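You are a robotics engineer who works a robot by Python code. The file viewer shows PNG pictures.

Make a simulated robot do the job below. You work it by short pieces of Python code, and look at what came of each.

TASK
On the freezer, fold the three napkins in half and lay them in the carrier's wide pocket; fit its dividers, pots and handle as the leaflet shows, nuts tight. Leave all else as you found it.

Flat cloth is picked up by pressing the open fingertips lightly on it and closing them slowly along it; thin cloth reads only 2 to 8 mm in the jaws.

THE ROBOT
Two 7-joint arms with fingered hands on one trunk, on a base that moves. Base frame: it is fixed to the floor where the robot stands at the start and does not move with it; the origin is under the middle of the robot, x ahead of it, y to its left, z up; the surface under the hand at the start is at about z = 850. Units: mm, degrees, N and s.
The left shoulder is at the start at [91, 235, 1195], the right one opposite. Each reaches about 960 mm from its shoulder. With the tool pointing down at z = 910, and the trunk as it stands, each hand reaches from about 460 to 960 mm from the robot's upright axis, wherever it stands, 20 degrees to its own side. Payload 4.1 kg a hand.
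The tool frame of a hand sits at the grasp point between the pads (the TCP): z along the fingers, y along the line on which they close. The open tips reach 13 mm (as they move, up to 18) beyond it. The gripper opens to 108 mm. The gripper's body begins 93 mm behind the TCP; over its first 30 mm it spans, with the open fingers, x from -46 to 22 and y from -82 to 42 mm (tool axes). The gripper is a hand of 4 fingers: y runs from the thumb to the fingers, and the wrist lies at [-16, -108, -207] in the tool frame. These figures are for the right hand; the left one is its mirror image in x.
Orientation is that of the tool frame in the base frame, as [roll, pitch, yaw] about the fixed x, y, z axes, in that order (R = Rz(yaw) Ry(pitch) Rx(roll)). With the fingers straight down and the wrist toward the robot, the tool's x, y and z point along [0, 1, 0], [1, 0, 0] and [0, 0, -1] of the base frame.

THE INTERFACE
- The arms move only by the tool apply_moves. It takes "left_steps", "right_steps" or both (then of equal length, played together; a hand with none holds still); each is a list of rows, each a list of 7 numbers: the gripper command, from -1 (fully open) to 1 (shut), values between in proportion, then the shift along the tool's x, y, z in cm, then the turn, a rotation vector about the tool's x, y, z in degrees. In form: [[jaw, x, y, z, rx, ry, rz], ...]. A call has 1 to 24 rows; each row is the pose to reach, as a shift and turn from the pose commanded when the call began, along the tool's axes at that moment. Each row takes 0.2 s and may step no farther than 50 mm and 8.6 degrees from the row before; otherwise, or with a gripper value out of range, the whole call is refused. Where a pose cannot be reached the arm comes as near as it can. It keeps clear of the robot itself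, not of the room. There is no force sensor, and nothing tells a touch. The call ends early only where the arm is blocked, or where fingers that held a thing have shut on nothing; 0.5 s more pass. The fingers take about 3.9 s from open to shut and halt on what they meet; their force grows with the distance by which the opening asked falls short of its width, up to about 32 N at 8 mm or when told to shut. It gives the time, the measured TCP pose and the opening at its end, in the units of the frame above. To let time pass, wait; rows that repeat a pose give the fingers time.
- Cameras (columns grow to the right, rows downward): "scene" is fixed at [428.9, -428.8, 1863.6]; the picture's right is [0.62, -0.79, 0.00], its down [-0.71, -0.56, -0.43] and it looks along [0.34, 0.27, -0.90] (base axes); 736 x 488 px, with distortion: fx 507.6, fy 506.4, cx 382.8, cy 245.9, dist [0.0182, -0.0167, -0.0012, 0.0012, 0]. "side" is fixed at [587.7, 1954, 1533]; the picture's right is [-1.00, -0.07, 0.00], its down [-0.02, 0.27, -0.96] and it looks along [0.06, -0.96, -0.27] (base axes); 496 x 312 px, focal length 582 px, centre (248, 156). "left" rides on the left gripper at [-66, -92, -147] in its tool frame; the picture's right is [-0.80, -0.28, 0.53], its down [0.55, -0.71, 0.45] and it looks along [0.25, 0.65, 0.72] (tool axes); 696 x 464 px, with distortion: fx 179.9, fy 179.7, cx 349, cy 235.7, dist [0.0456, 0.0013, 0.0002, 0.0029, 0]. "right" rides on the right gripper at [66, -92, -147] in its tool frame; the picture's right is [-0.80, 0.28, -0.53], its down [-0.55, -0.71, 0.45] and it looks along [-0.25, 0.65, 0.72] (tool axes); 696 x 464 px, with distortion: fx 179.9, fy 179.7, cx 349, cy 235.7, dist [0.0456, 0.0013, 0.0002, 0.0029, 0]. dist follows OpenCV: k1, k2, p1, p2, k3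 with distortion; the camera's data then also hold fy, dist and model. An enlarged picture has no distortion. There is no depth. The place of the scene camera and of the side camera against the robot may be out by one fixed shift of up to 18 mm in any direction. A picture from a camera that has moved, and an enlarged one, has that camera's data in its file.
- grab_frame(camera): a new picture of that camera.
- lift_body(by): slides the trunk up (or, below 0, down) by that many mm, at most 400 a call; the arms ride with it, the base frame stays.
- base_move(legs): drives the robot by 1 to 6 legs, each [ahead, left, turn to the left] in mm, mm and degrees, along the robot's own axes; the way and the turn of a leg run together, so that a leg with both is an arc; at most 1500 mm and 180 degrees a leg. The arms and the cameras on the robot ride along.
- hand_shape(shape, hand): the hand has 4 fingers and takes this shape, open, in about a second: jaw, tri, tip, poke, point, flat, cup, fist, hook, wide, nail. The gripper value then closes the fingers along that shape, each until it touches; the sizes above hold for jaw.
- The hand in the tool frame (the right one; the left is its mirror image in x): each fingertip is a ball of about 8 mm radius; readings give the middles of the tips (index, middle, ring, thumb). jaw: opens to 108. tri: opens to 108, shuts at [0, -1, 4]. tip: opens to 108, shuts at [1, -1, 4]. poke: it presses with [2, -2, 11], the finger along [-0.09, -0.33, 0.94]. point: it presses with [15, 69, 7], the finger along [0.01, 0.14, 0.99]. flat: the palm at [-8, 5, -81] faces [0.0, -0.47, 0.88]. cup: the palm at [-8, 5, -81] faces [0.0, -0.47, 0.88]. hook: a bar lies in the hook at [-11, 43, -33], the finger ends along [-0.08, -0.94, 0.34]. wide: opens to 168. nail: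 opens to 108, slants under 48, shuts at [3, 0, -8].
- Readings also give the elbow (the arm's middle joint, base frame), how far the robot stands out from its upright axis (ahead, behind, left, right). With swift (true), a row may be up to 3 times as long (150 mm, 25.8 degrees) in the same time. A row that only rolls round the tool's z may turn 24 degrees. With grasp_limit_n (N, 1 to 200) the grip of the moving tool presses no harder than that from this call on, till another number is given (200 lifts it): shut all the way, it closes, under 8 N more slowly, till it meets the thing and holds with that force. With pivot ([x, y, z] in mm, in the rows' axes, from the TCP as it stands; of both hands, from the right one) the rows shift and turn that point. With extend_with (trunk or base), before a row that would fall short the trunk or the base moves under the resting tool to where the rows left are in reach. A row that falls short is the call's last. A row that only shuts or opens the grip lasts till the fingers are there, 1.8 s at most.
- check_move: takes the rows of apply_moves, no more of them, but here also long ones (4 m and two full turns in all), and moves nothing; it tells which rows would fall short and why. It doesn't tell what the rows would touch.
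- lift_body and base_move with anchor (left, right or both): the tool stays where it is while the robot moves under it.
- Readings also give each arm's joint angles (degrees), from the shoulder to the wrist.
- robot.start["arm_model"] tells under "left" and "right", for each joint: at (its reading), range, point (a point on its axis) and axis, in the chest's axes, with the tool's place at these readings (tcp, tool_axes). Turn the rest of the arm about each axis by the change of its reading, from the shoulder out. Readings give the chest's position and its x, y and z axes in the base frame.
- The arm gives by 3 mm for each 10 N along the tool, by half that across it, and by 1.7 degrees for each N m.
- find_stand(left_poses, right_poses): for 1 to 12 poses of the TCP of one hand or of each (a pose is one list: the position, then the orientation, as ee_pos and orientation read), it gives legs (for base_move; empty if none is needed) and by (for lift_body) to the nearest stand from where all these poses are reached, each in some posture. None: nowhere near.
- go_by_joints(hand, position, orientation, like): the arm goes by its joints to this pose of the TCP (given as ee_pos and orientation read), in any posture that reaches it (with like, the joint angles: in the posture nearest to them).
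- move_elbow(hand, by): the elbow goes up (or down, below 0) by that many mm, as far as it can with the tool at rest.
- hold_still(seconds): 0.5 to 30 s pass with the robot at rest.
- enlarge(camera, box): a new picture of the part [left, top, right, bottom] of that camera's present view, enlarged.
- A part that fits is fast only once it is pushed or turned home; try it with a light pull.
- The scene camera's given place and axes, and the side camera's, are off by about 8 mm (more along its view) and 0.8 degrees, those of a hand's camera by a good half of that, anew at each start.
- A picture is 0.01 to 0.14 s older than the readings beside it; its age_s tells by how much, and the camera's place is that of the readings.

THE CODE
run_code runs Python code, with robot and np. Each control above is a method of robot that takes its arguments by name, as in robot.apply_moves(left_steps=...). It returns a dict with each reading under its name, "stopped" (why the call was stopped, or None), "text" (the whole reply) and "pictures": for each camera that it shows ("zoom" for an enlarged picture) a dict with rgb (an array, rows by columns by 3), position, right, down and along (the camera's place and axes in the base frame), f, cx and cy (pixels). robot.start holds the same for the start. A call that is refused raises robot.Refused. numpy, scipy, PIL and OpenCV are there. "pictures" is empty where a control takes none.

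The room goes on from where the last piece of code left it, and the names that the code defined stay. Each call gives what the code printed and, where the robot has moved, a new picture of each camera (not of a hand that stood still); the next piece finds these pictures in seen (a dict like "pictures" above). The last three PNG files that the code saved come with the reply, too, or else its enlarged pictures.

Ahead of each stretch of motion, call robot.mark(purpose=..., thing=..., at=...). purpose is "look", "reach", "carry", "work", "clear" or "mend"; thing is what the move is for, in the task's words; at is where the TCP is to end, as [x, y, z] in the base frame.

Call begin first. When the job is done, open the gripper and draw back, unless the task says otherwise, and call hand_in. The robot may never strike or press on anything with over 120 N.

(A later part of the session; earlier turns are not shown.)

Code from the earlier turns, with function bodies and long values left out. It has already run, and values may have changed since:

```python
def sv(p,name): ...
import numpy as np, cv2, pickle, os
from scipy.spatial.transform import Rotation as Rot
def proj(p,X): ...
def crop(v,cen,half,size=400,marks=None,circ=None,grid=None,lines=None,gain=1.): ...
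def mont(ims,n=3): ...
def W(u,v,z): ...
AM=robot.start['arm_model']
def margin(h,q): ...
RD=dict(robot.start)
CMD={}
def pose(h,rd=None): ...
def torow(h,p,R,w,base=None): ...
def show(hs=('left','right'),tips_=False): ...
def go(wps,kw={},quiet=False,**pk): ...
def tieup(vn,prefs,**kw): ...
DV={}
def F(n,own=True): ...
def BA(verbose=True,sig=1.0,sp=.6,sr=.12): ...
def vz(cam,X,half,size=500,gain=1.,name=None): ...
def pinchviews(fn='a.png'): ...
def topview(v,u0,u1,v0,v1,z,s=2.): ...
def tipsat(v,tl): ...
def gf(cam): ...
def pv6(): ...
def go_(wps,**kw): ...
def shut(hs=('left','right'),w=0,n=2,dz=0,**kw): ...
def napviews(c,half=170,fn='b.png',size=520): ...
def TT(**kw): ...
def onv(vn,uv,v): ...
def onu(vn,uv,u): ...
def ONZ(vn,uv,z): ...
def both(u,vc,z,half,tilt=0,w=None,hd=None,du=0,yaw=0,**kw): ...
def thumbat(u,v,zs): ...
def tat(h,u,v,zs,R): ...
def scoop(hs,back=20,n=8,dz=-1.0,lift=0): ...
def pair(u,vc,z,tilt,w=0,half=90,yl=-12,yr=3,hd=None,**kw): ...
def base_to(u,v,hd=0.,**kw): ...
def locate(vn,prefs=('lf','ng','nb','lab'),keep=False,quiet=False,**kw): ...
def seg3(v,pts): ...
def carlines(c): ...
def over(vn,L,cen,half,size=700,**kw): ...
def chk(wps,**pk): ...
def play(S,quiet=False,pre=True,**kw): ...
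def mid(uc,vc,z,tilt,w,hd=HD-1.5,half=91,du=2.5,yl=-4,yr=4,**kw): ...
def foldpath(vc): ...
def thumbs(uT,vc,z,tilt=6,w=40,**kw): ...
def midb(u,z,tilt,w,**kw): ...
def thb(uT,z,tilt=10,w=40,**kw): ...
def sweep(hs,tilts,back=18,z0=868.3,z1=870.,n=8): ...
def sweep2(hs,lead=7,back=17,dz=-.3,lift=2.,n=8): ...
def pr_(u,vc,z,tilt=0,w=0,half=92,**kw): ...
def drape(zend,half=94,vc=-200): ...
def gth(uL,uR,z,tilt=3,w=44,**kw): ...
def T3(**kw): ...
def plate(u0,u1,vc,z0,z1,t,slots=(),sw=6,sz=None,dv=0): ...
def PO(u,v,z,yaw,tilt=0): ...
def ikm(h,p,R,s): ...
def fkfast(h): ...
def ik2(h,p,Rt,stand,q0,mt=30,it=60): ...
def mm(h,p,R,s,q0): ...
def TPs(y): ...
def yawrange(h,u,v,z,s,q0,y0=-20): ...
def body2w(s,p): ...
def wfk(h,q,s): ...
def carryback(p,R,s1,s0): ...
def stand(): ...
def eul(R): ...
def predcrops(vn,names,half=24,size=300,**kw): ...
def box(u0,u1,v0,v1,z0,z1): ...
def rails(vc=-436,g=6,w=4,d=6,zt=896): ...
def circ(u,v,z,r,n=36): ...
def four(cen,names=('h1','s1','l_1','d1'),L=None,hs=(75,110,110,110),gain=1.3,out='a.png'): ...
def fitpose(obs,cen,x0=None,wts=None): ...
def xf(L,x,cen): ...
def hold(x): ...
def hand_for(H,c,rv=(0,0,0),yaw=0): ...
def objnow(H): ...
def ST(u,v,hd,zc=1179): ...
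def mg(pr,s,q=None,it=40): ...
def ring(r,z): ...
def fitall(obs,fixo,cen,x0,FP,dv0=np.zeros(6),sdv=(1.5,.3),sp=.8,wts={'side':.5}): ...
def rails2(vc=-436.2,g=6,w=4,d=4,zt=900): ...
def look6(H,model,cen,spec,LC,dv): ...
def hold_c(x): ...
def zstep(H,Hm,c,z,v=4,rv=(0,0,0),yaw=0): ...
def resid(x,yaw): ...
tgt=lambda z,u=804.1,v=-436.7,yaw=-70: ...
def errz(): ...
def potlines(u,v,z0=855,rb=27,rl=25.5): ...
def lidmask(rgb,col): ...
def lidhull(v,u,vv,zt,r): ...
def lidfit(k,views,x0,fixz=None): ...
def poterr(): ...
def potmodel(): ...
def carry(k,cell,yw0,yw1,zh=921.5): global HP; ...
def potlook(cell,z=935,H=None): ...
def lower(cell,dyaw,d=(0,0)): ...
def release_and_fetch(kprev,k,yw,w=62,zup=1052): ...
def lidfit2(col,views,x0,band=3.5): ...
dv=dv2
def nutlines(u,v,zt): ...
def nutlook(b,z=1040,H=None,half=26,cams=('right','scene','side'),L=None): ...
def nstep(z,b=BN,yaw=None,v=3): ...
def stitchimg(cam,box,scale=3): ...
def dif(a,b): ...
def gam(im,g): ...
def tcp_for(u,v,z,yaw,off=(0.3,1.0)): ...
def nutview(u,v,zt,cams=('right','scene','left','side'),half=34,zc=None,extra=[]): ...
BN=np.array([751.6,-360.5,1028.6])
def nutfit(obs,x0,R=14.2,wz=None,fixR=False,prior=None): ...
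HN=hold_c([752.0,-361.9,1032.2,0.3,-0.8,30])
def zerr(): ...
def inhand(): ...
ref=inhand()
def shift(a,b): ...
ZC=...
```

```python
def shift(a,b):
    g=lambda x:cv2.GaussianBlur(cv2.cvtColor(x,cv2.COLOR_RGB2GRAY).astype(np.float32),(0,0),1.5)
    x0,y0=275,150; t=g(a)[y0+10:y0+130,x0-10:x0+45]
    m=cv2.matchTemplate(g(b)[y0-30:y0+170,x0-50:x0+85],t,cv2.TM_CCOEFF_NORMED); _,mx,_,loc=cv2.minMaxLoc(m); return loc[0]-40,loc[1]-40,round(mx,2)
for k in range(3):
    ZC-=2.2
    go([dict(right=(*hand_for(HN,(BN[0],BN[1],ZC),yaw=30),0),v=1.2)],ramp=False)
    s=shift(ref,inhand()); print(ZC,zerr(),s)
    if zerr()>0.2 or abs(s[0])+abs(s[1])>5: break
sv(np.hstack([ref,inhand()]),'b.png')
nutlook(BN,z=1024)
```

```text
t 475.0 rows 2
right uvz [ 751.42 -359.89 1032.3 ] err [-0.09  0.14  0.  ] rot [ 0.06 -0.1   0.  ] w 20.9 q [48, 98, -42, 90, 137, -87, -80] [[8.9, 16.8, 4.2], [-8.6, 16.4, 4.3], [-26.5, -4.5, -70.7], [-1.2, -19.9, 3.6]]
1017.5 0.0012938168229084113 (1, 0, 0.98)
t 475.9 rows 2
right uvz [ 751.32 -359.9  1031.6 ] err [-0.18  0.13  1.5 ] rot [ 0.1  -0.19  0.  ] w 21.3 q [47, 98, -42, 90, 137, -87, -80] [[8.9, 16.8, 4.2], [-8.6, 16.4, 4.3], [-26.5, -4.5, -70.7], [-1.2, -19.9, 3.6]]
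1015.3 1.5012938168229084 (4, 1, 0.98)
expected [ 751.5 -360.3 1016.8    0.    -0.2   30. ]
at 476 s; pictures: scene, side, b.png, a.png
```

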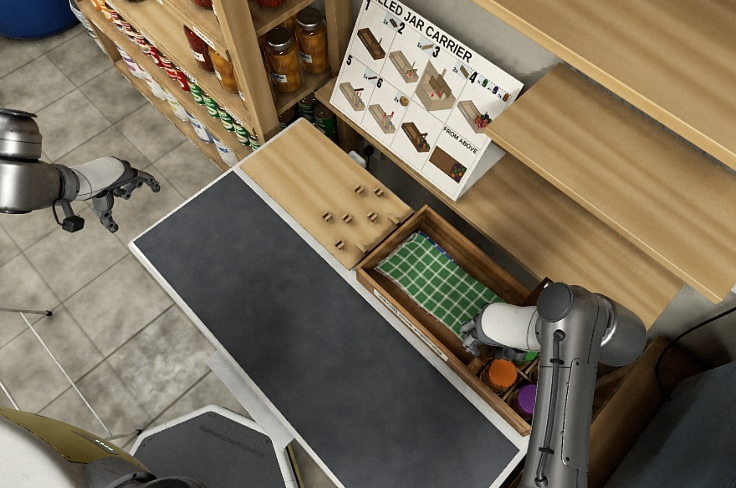

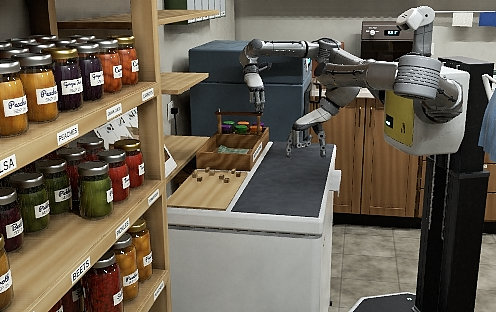

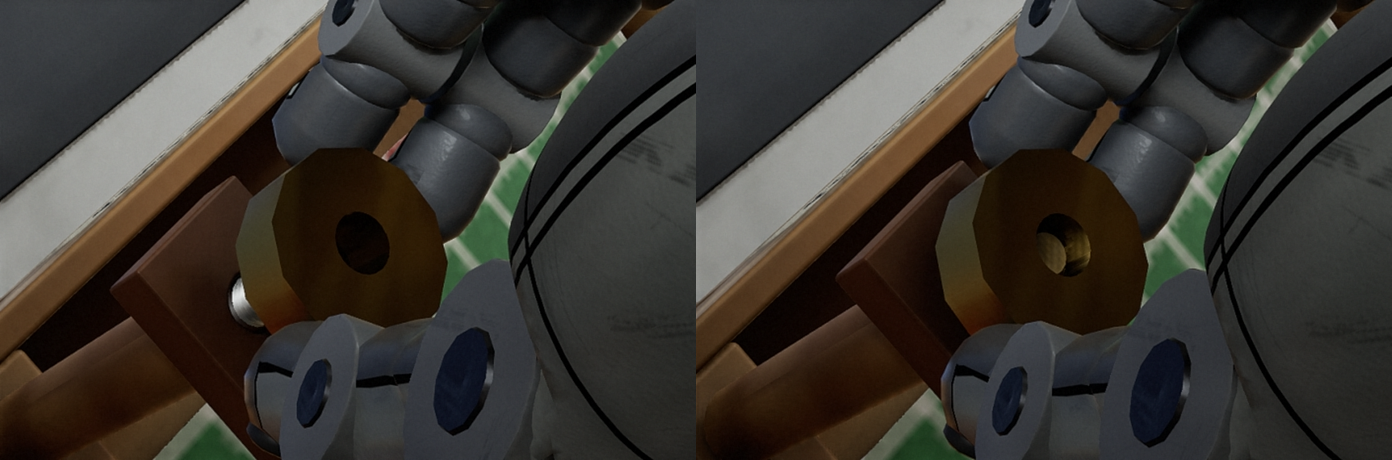

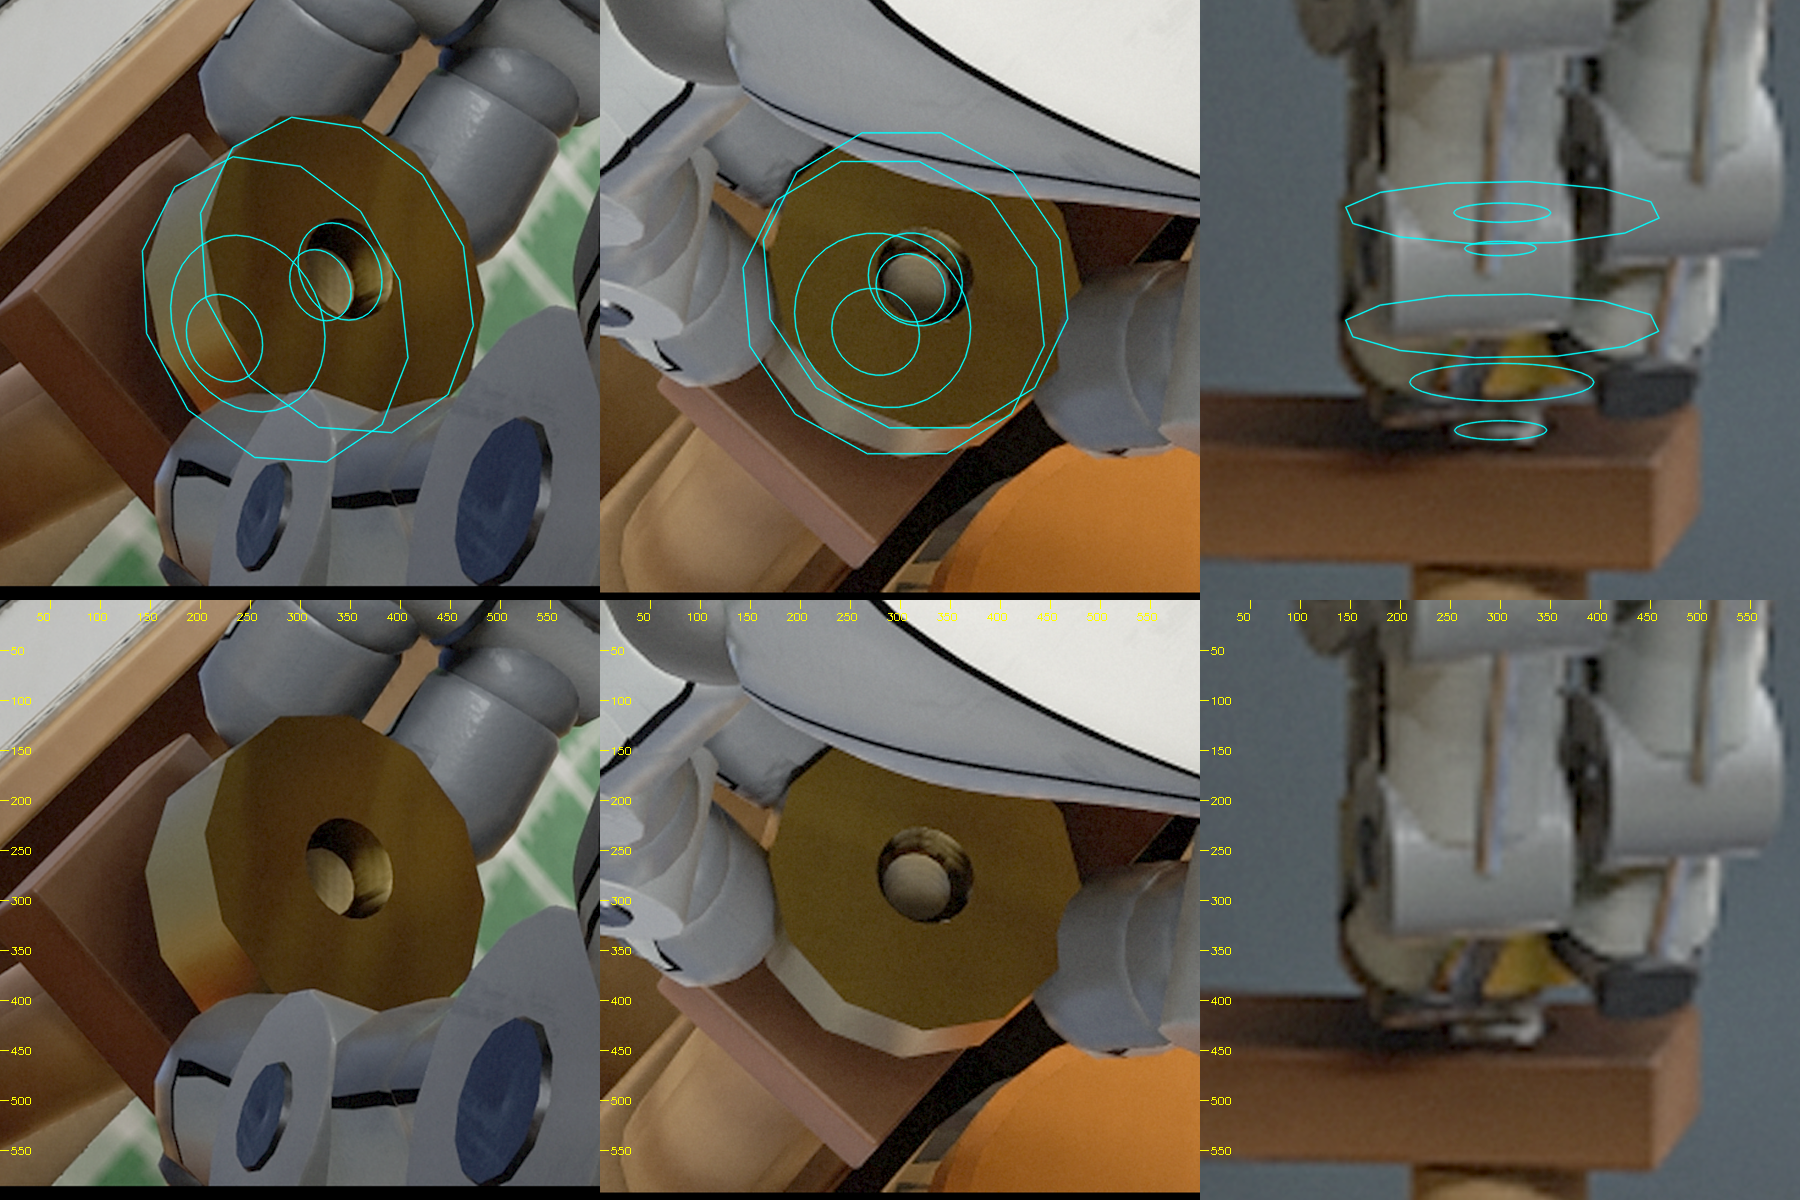

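```python
def rows_turn(H,b,y0,y1,z0,z1,w=0,step=8.4):
    n=int(np.ceil(abs(y1-y0)/step))+1; s=np.ones(n); s[0]=s[-1]=.5; s=np.cumsum(s)/s.sum()
    return [(*hand_for(H,(b[0],b[1],z0+(z1-z0)*t),yaw=y0+(y1-y0)*t),w) for t in s]
S=rows_turn(HN,BN,30,-140,ZC,1015.0)
r=play({'right':S}); ZC=1015.0
print(RD["right joints allow a turn about the tool's z of"],zerr())
sv(np.hstack([ref,inhand()]),'b.png')
nutlook(BN,z=1024)
```

```text
t 480.8 rows 22
right uvz [ 751.04 -360.94 1030.8 ] err [-0.73  0.01  1.  ] rot [ 0.16 -0.12  0.1 ] w 21.3 q [35, 95, -33, 129, 66, -107, 125] [[9.0, 16.6, 4.3], [-10.0, 16.0, 4.1], [-26.5, -4.5, -70.7], [-1.2, -19.9, 3.6]]
[50.0, -80.0] 1.0012938168229084
expected [ 750.9 -360.5 1016.     0.2    0.1 -139.9]
at 481 s; pictures: scene, right, side, b.png, a.png
```

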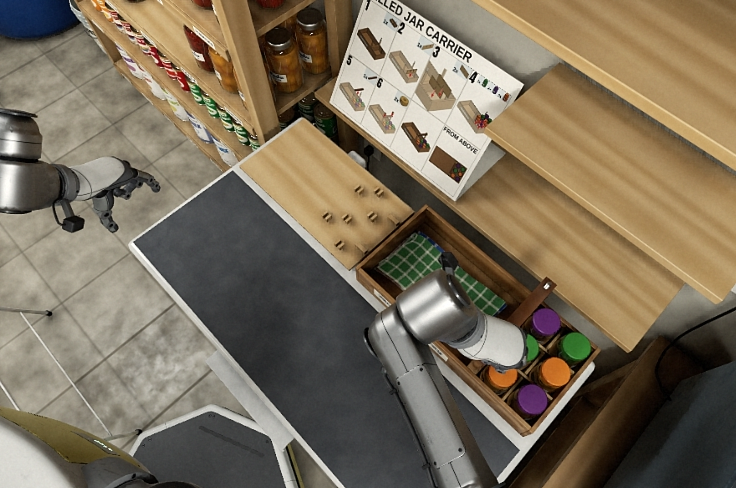

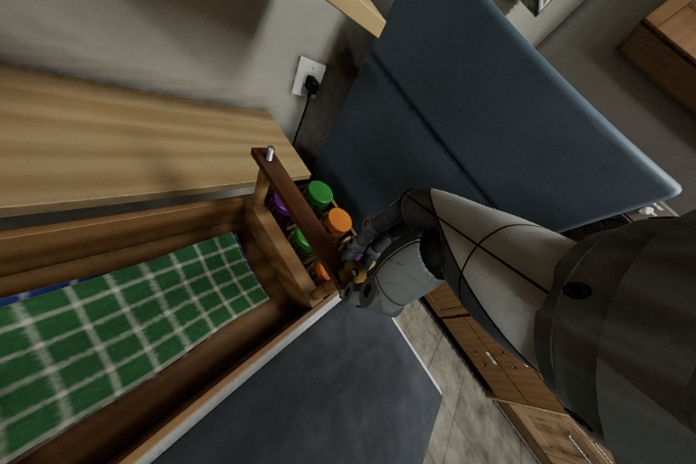

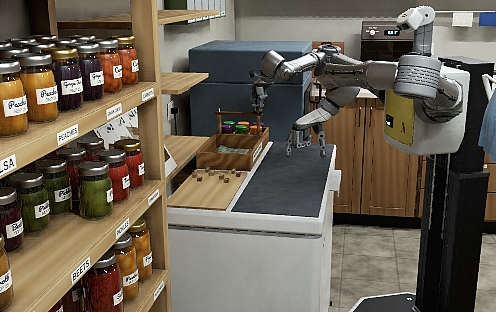

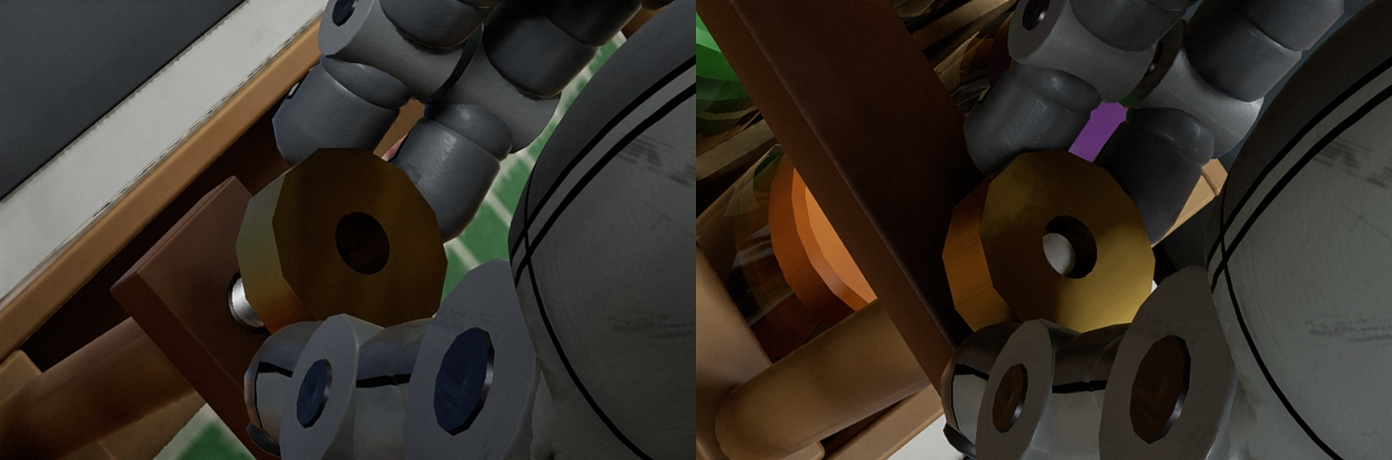

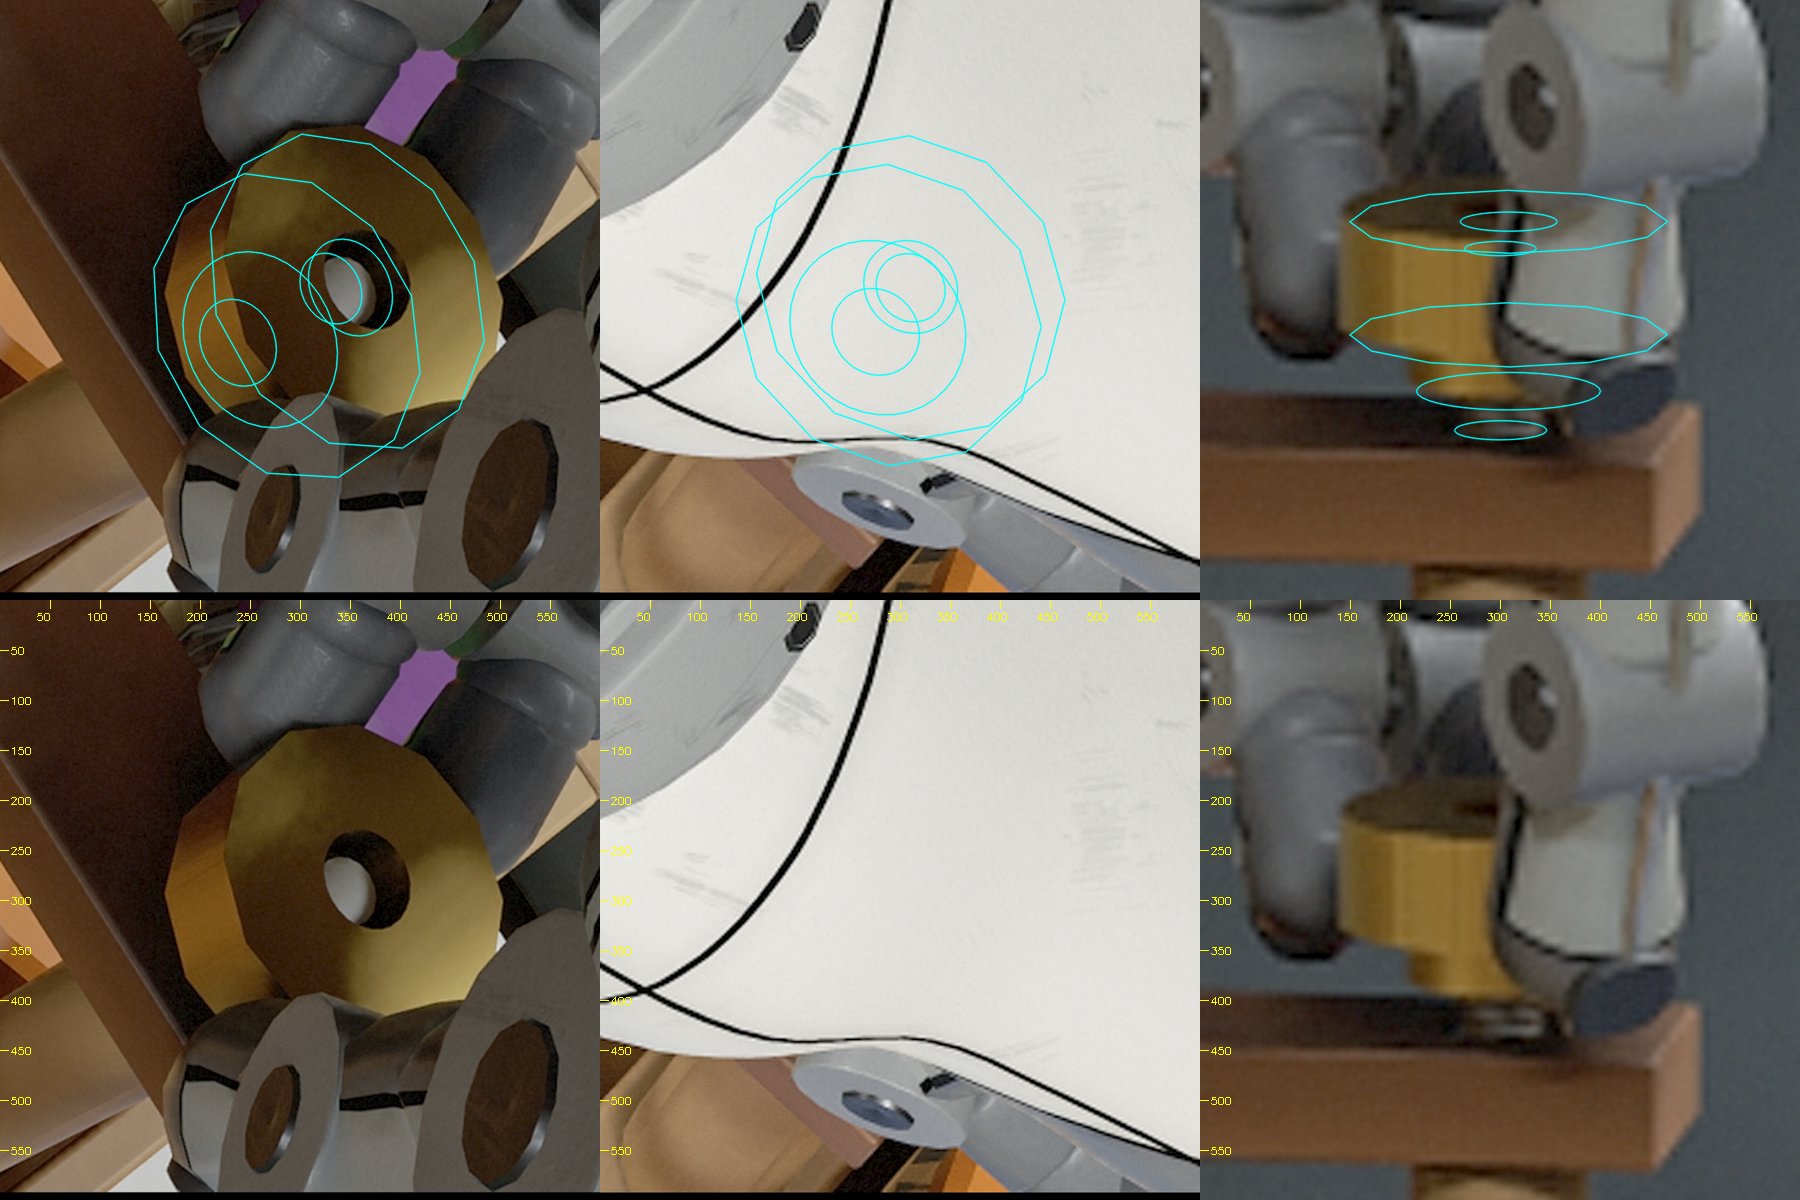

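```python
print(AM['right']['range'])
qn=np.array(RD['right_joint angles'],float)
for y in (-60,-70,-80,-90,-100,-110): 
    q,e=ik2('right',*PO(BN[0],BN[1],1030,y),stand(),qn,mt=25,it=80); print(y,q.round(),round(e,1),round(margin('right',q)))
def rollrows(b,y0,y1,z0,z1,w0,w1=None,step=20.):
    n=int(np.ceil(abs(y1-y0)/step))+1; s=np.ones(n); s[0]=s[-1]=.5; s=np.cumsum(s)/s.sum()
    return [(*PO(b[0],b[1],z0+(z1-z0)*t,y0+(y1-y0)*t),w0 if w1 is None else w0+(w1-w0)*t) for t in s]
S=rollrows(BN,-60,115,1030,1030,38,step=20)
print(robot.check_move(right_steps=[torow('right',*s) for s in S])['text'])
```

```text
[[-66.0, 170.0], [-23.0, 147.0], [-147.0, 147.0], [2.0, 144.0], [-164.0, 164.0], [-115.0, 115.0], [-172.0, 172.0]]
-60 [ 72. 101. -77. 129.  68. -98. 128.] 0.0 15
-70 [ 103.   98. -111.  126.   74.  -97.  138.] 0.0 18
-80 [ 115.   94. -126.  123.   81.  -97.  146.] 0.0 18
-90 [ 117.   91. -127.  119.   88.  -98.  154.] 0.0 17
-100 [ 118.   88. -129.  115.   95.  -99.  161.] 0.1 11
-110 [ 119.   85. -132.  110.  102.  -99.  167.] 0.3 5
every row is in reach
right fingertips at the last pose, as now bent (base frame): [[691.0, -433.0, 1026.0], [709.0, -427.0, 1026.0], [731.0, -442.0, 1101.0], [711.0, -464.0, 1027.0]]
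at 481 s; pictures: scene, side
```

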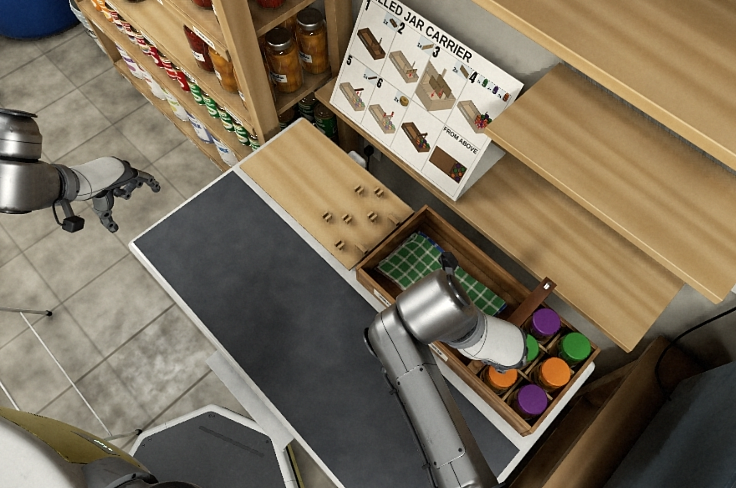

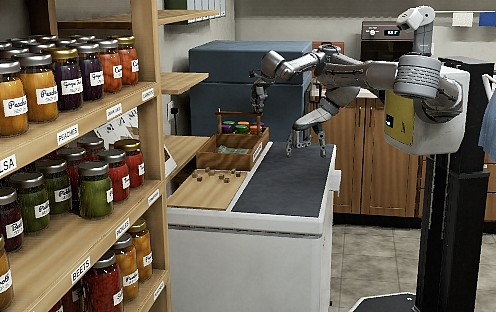

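```python
def stroke(b,z,ya,yb,force=12,back=20.,fwd=15.,w=38):
    """hand stands at yaw yb with the nut in the fingers; regrip at ya and turn to yb"""
    p,R=CMD['right']
    play({'right':[(p,R,w)]},quiet=True,pre=False)
    S=[(*PO(b[0],b[1],z,yb+4),w)]+rollrows(b,yb+4,ya,z,z,w,step=back)
    play({'right':S},quiet=True)
    e0=poterr()
    play({'right':[(*CMD['right'],0)]},quiet=True,pre=False,grasp_limit_n=force)
    w0=RD['right_width']; a=inhand()
    play({'right':rollrows(b,ya,yb,z,z,0,step=fwd)},quiet=True)
    print('t',RD['t'],'free err',np.round(e0,1),'w',w0,'->',RD['right_width']); show(('right',),True)
    return a,inhand()
def sidez(b,n='sz',half=22,zc=1020):
    vz('side',W(b[0],b[1],zc),half,size=600,name=n,gain=1.5); v=F(n)
    L=[[ [b[0]+16,b[1]+8,z],[b[0]+11,b[1]+8,z]] for z in (1012.5,1014.5,1016.5)]
    return crop(v,(300,300),300,600,grid=50,lines=[seg3(v,np.array(l)) for l in L])
s_prev=sidez(BN)
a,b2=stroke(BN,1030.3,120,-60)
sv(np.hstack([a,b2]),'b.png'); sv(np.hstack([s_prev,sidez(BN)]),'a.png')
```

```text
t 490.3 free err [-0.5 -0.1  0.3] w 22.0 -> 19.4
right uvz [ 750.33 -360.92 1030.2 ] err [-1.27 -0.42 -0.1 ] rot [ 0.13 -0.62 -0.  ] w 19.4 q [35, 94, -32, 129, 65, -109, 125] [[9.3, 17.2, 3.8], [-9.4, 16.2, 4.1], [-26.5, -3.4, -70.8], [-1.1, -19.3, 2.8]]
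at 490 s; pictures: scene, side, b.png, a.png
```

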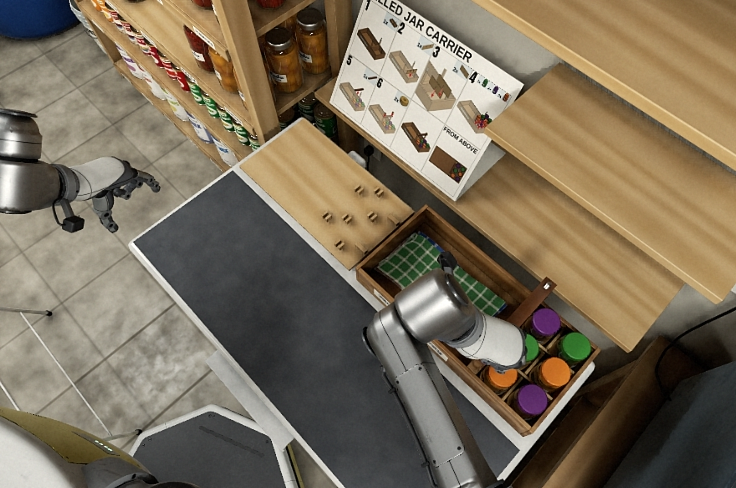

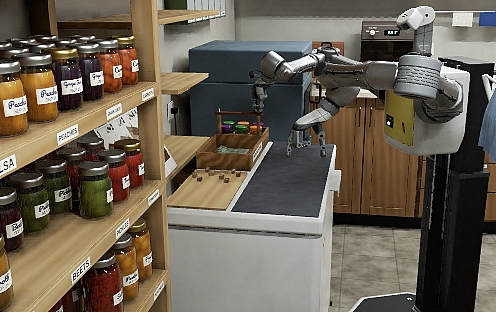

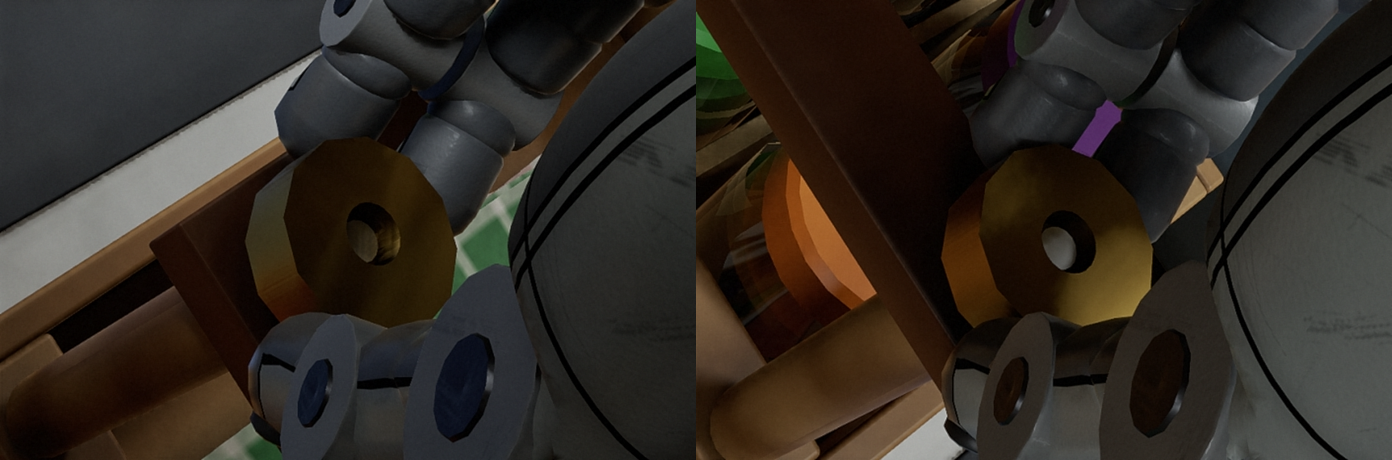

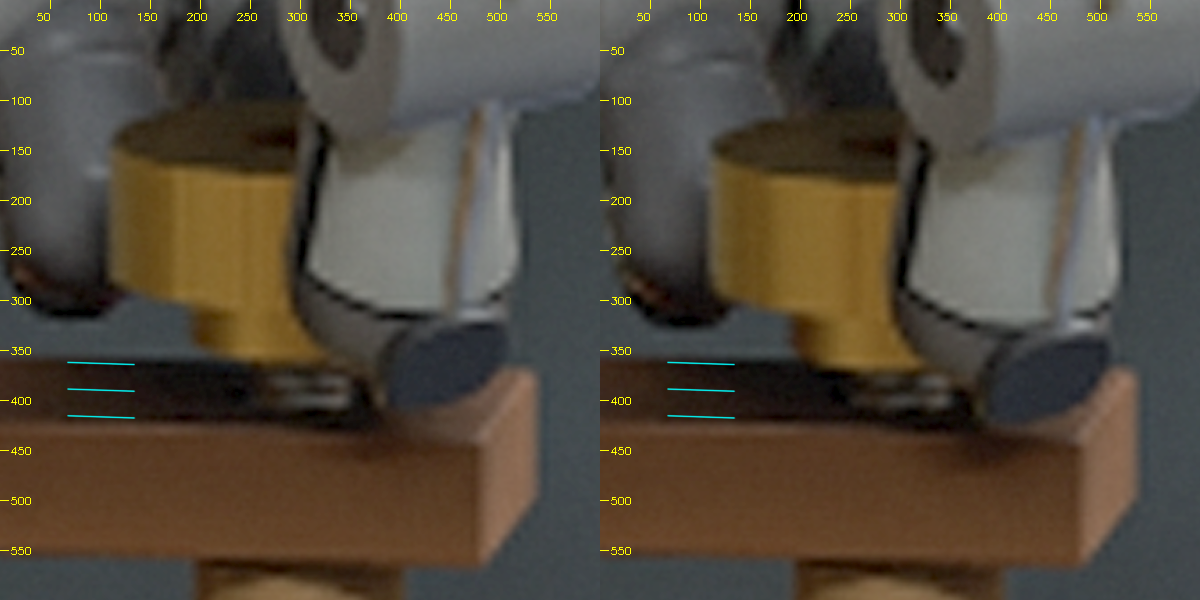

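```python
AN=BN+[-0.4,-0.2,0]; ims=[]; hs_=[]
for k in range(4):
    a,b2=stroke(AN,1030.2 if k<2 else 1029.6,120,-60)
    ims.append(sidez(BN)); hs_.append(np.hstack([a[100:380,200:520],b2[100:380,200:520]]))
    e=poterr()
    if abs(e[0])>2.5 or abs(e[1])>2.5: print('check'); break
sv(mont(ims,2),'a.png'); sv(mont(hs_,2),'b.png')
```

```text
t 499.4 free err [0.4 0.3 0. ] w 19.0 -> 17.9
right uvz [ 750.43 -360.91 1030.1 ] err [-0.77 -0.21 -0.1 ] rot [-0.11 -0.41 -0.  ] w 17.9 q [37, 95, -34, 129, 66, -108, 125] [[9.0, 16.0, 5.1], [-10.0, 14.7, 3.9], [-26.6, -5.0, -70.9], [-1.4, -18.8, 2.5]]
t 508.8 free err [-0.3  0.  -0.1] w 18.6 -> 19.4
right uvz [ 750.28 -361.33 1029.5 ] err [-0.92 -0.63 -0.7 ] rot [-0.16 -0.32  0.2 ] w 19.4 q [35, 95, -32, 129, 66, -109, 124] [[8.9, 15.9, 4.2], [-10.5, 15.0, 2.7], [-26.7, -5.6, -70.9], [-0.9, -19.5, 3.1]]
t 518.3 free err [-0.3  0.3  0. ] w 21.3 -> 19.8
right uvz [ 750.16 -361.14 1029.5 ] err [-1.04 -0.44 -0.1 ] rot [ 0.08 -0.53 -0.2 ] w 19.8 q [33, 94, -30, 129, 65, -110, 124] [[10.1, 15.7, 3.7], [-8.7, 15.9, 4.7], [-27.9, -3.5, -71.6], [-0.5, -19.0, 2.9]]
t 527.8 free err [-0.8  0.3  0.3] w 18.6 -> 17.5
right uvz [ 750.49 -361.41 1029.4 ] err [-0.71 -0.71 -0.2 ] rot [-0.04 -0.14  0.1 ] w 17.5 q [33, 93, -29, 129, 65, -111, 124] [[10.6, 16.0, 4.7], [-9.2, 15.0, 4.0], [-27.0, -4.8, -70.7], [-1.5, -19.7, 3.0]]
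at 528 s; pictures: scene, side, a.png, b.png
```

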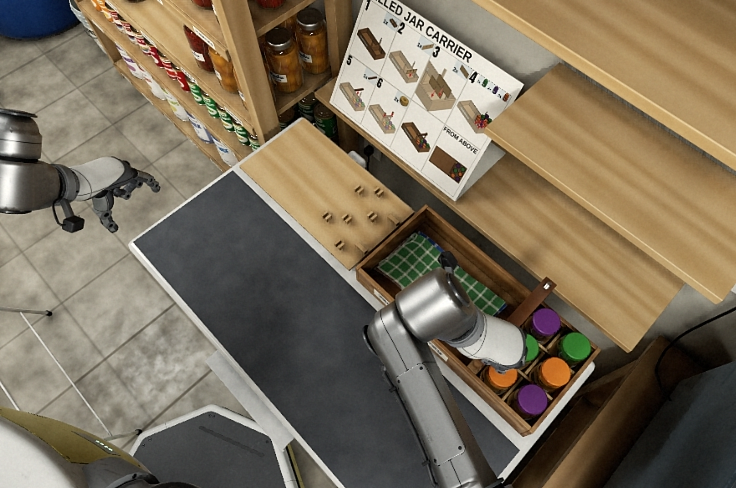

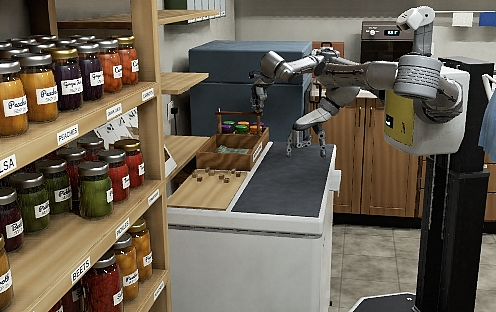

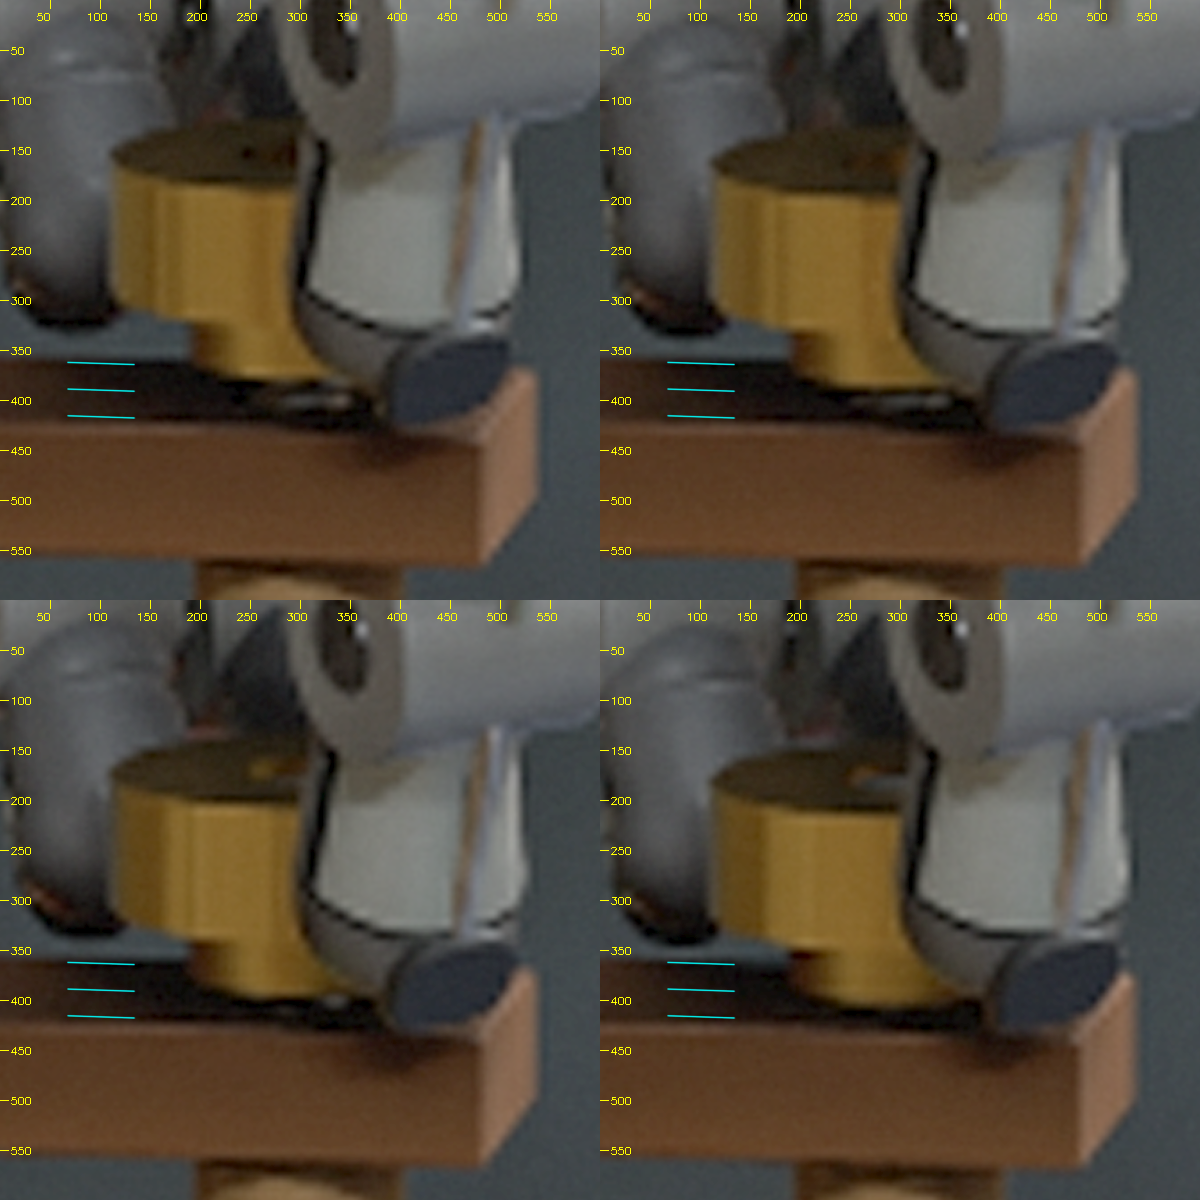

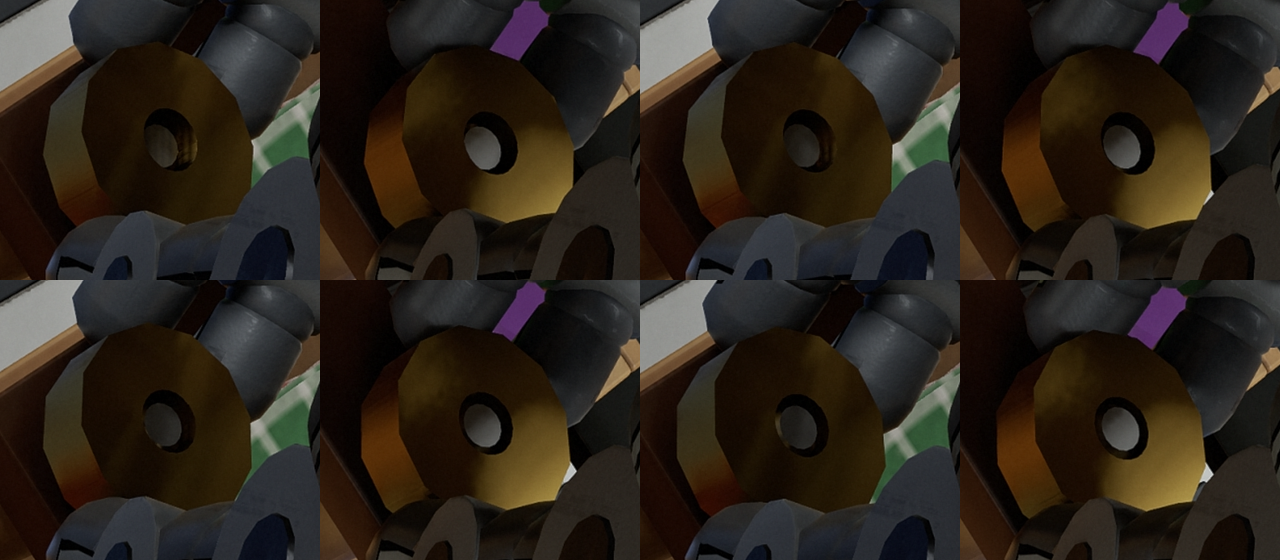

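```python
ims=[sidez(BN)]
a,b2=stroke(AN,1028.3,120,-60)
ims.append(sidez(BN)); sv(mont(ims,2),'a.png'); sv(np.hstack([gam(a,1.5),gam(b2,1.5)]),'b.png')
```

```text
t 537.1 free err [-0.7 -0.   0.8] w 19.4 -> 19.4
right uvz [ 750.41 -360.71 1028.2 ] err [-0.79 -0.01 -0.1 ] rot [ 0.15 -0.26 -0.1 ] w 19.4 q [34, 94, -32, 129, 65, -109, 125] [[9.4, 16.1, 4.0], [-10.2, 15.3, 3.3], [-27.7, -5.2, -71.4], [-0.9, -18.8, 3.5]]
at 537 s; pictures: scene, side, a.png, b.png
```

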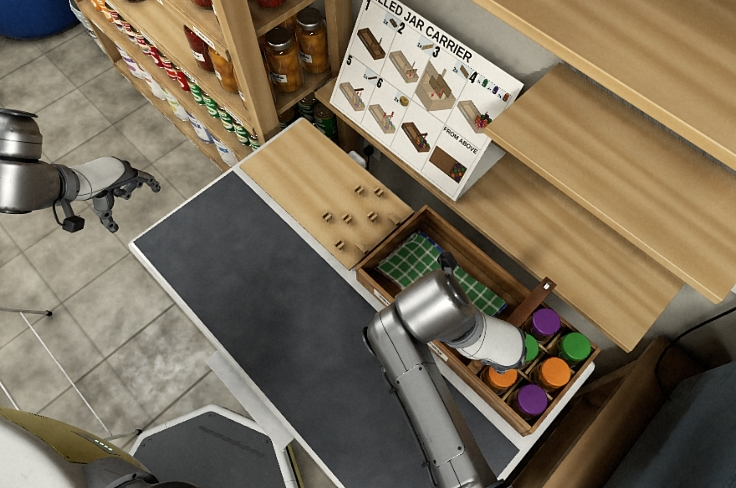

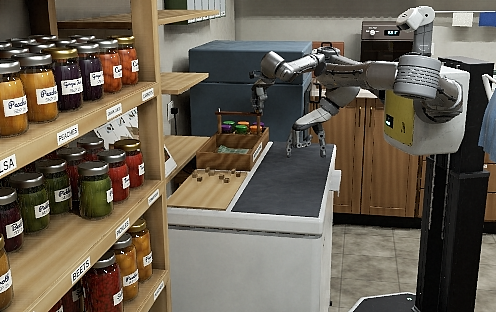

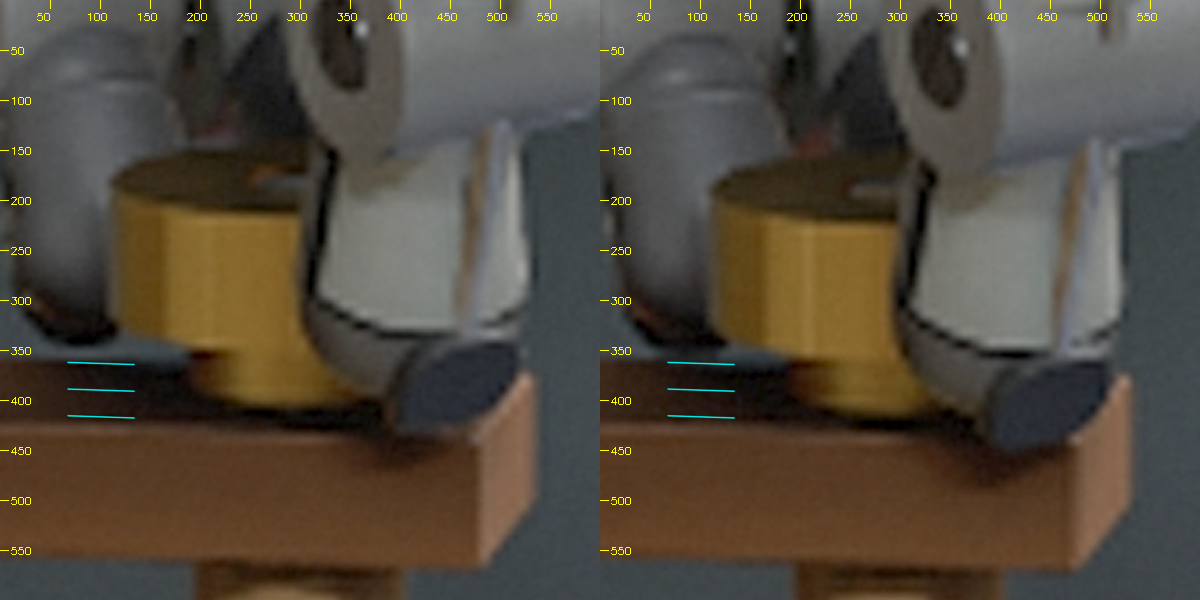

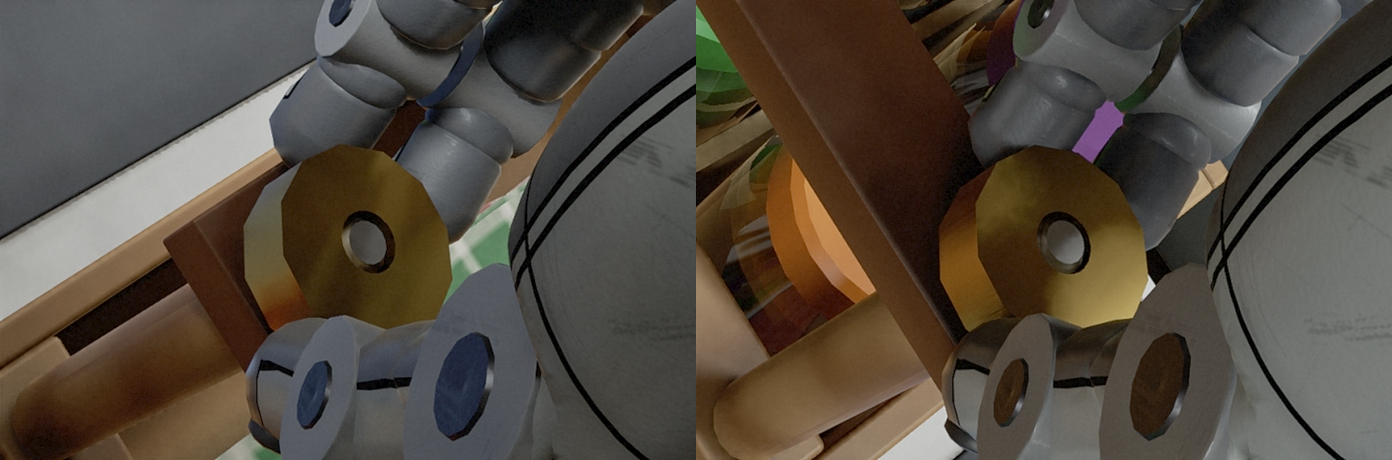

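```python
def nutyaw(b,zt,show_=False):
    """yaw (mod 30, in the freezer frame) and centre of the nut's top face from the hand camera, by edge match"""
    vz('right',W(b[0],b[1],zt),22,size=600,name='ny',gain=1.8); DV['ny']=dv; v=F('ny')
    g=cv2.GaussianBlur(v['rgb'].astype(np.float32),(0,0),1.6)
    gx=cv2.Sobel(g,cv2.CV_32F,1,0); gy=cv2.Sobel(g,cv2.CV_32F,0,1)
    from scipy.ndimage import map_coordinates as mc
    t=np.linspace(.05,.95,10)
    def poly(x,z):
        a=np.radians(np.arange(13)*30+x[2]); return proj(v,np.array([W(x[0]+13.95*np.cos(q),x[1]+13.95*np.sin(q),z) for q in a]))
    def sc(x):
        P=poly(x,zt); d=np.diff(P,axis=0); n=np.c_[d[:,1],-d[:,0]]/np.linalg.norm(d,axis=1)[:,None]
        Q=(P[:-1,None]+d[:,None]*t[None,:,None]).reshape(-1,2); N=np.repeat(n,len(t),0)
        s=sum((mc(gx[...,c],Q.T[::-1],order=1)*N[:,0]+mc(gy[...,c],Q.T[::-1],order=1)*N[:,1])**2 for c in range(3))
        return -np.mean(s**.25)
    from scipy.optimize import minimize
    c=sorted(((sc(x),x) for x in [np.array([b[0]+du,b[1]+dv_,y]) for du in np.arange(-2,2.1,.5) for dv_ in np.arange(-2,2.1,.5) for y in range(0,30,5)]),key=lambda a:a[0])[:4]
    r=min((minimize(sc,x,method='Nelder-Mead',options=dict(initial_simplex=x+np.r_[np.zeros((1,3)),np.diag([.3,.3,3])],xatol=.03,fatol=1e-3)) for _,x in c),key=lambda r:r.fun)
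    return r.x[2]%30,r.x[:2],crop(v,(300,300),300,400,lines=[poly(r.x,zt)])
def regrip(b,z,ya,yb,force,w=38):
    p,R=CMD['right']
    play({'right':[(p,R,w)]},quiet=True,pre=False)
    play({'right':[(*PO(b[0],b[1],z,yb+4),w)]+rollrows(b,yb+4,ya,z,z,w,step=20)},quiet=True)
    play({'right':[(*CMD['right'],0)]},quiet=True,pre=False,grasp_limit_n=force)
def roterr(): return np.degrees(Rot.from_matrix(pose('right')[1]@CMD['right'][1].T).as_rotvec())
def tighten(b,z,ya,yb,seg=40,zt=1027.7,stop=12):
    y=ya; n0,c,im=nutyaw(b,zt); ims=[im]; lag=0
    print('start',round(n0,1),c.round(1))
    while y>yb+1:
        y1=max(yb,y-seg); play({'right':rollrows(b,y,y1,z,z,0,step=10)},quiet=True)
        n1,c,im=nutyaw(b,zt); ims.append(im)
        d=((n1-n0)-(y1-y)+5)%30-5; lag+=d
        print('yaw',y1,'nut',round(n1,1),'lag step',round(d,1),'sum',round(lag,1),'c',c.round(1),'err',poterr().round(1),'rot',roterr().round(2),'w',RD['right_width'])
        y,n0=y1,n1
        if lag>stop or roterr()[2]>1.2: break
    sv(mont(ims,4),'b.png'); return y
regrip(AN,1028.7,120,-60,20)
YN=tighten(AN,1028.7,120,-60,seg=20)
sv(sidez(BN),'a.png')
```

```text
start 8.7 [ 751.  -359.2]
yaw 100 nut 20.2 lag step 1.5 sum 1.5 c [ 751.8 -359.7] err [ 0.4  0.2 -0.5] rot [-0.02  0.3   0.2 ] w 19.0
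yaw 80 nut 0.1 lag step -0.1 sum 1.4 c [ 752. -360.] err [ 0.3 -0.2 -0.5] rot [ 0.13 -0.25 -0.1 ] w 17.9
yaw 60 nut 8.8 lag step -1.4 sum 0.0 c [ 752.1 -360.4] err [ 0.2 -0.3 -0.4] rot [0.18 0.24 0.1 ] w 18.2
yaw 40 nut 18.0 lag step -0.8 sum -0.8 c [ 752.1 -360.5] err [-0.1 -0.2 -0.5] rot [-0.08 -0.05 -0.1 ] w 18.2
yaw 20 nut 29.5 lag step 1.6 sum 0.8 c [ 751.8 -361. ] err [-0.  -0.4 -0.3] rot [-0.1  -0.02 -0.  ] w 18.2
yaw 0 nut 8.7 lag step -0.9 sum -0.1 c [ 751.8 -361.6] err [-0.3 -0.6 -0.3] rot [-0.31 -0.06  0.  ] w 17.5
yaw -20 nut 17.6 lag step -1.0 sum -1.1 c [ 751.5 -361.8] err [-0.5 -0.5 -0.4] rot [-0.   -0.22 -0.2 ] w 18.2
yaw -40 nut 29.3 lag step 1.6 sum 0.5 c [ 750.9 -362.1] err [-0.8 -0.7 -0.1] rot [-0.22 -0.35 -0.2 ] w 17.5
yaw -60 nut 8.4 lag step -0.9 sum -0.4 c [ 750.6 -362.1] err [-1.  -0.4 -0.1] rot [-0.34 -0.47 -0.2 ] w 17.1
at 553 s; pictures: scene, side, b.png, a.png
```

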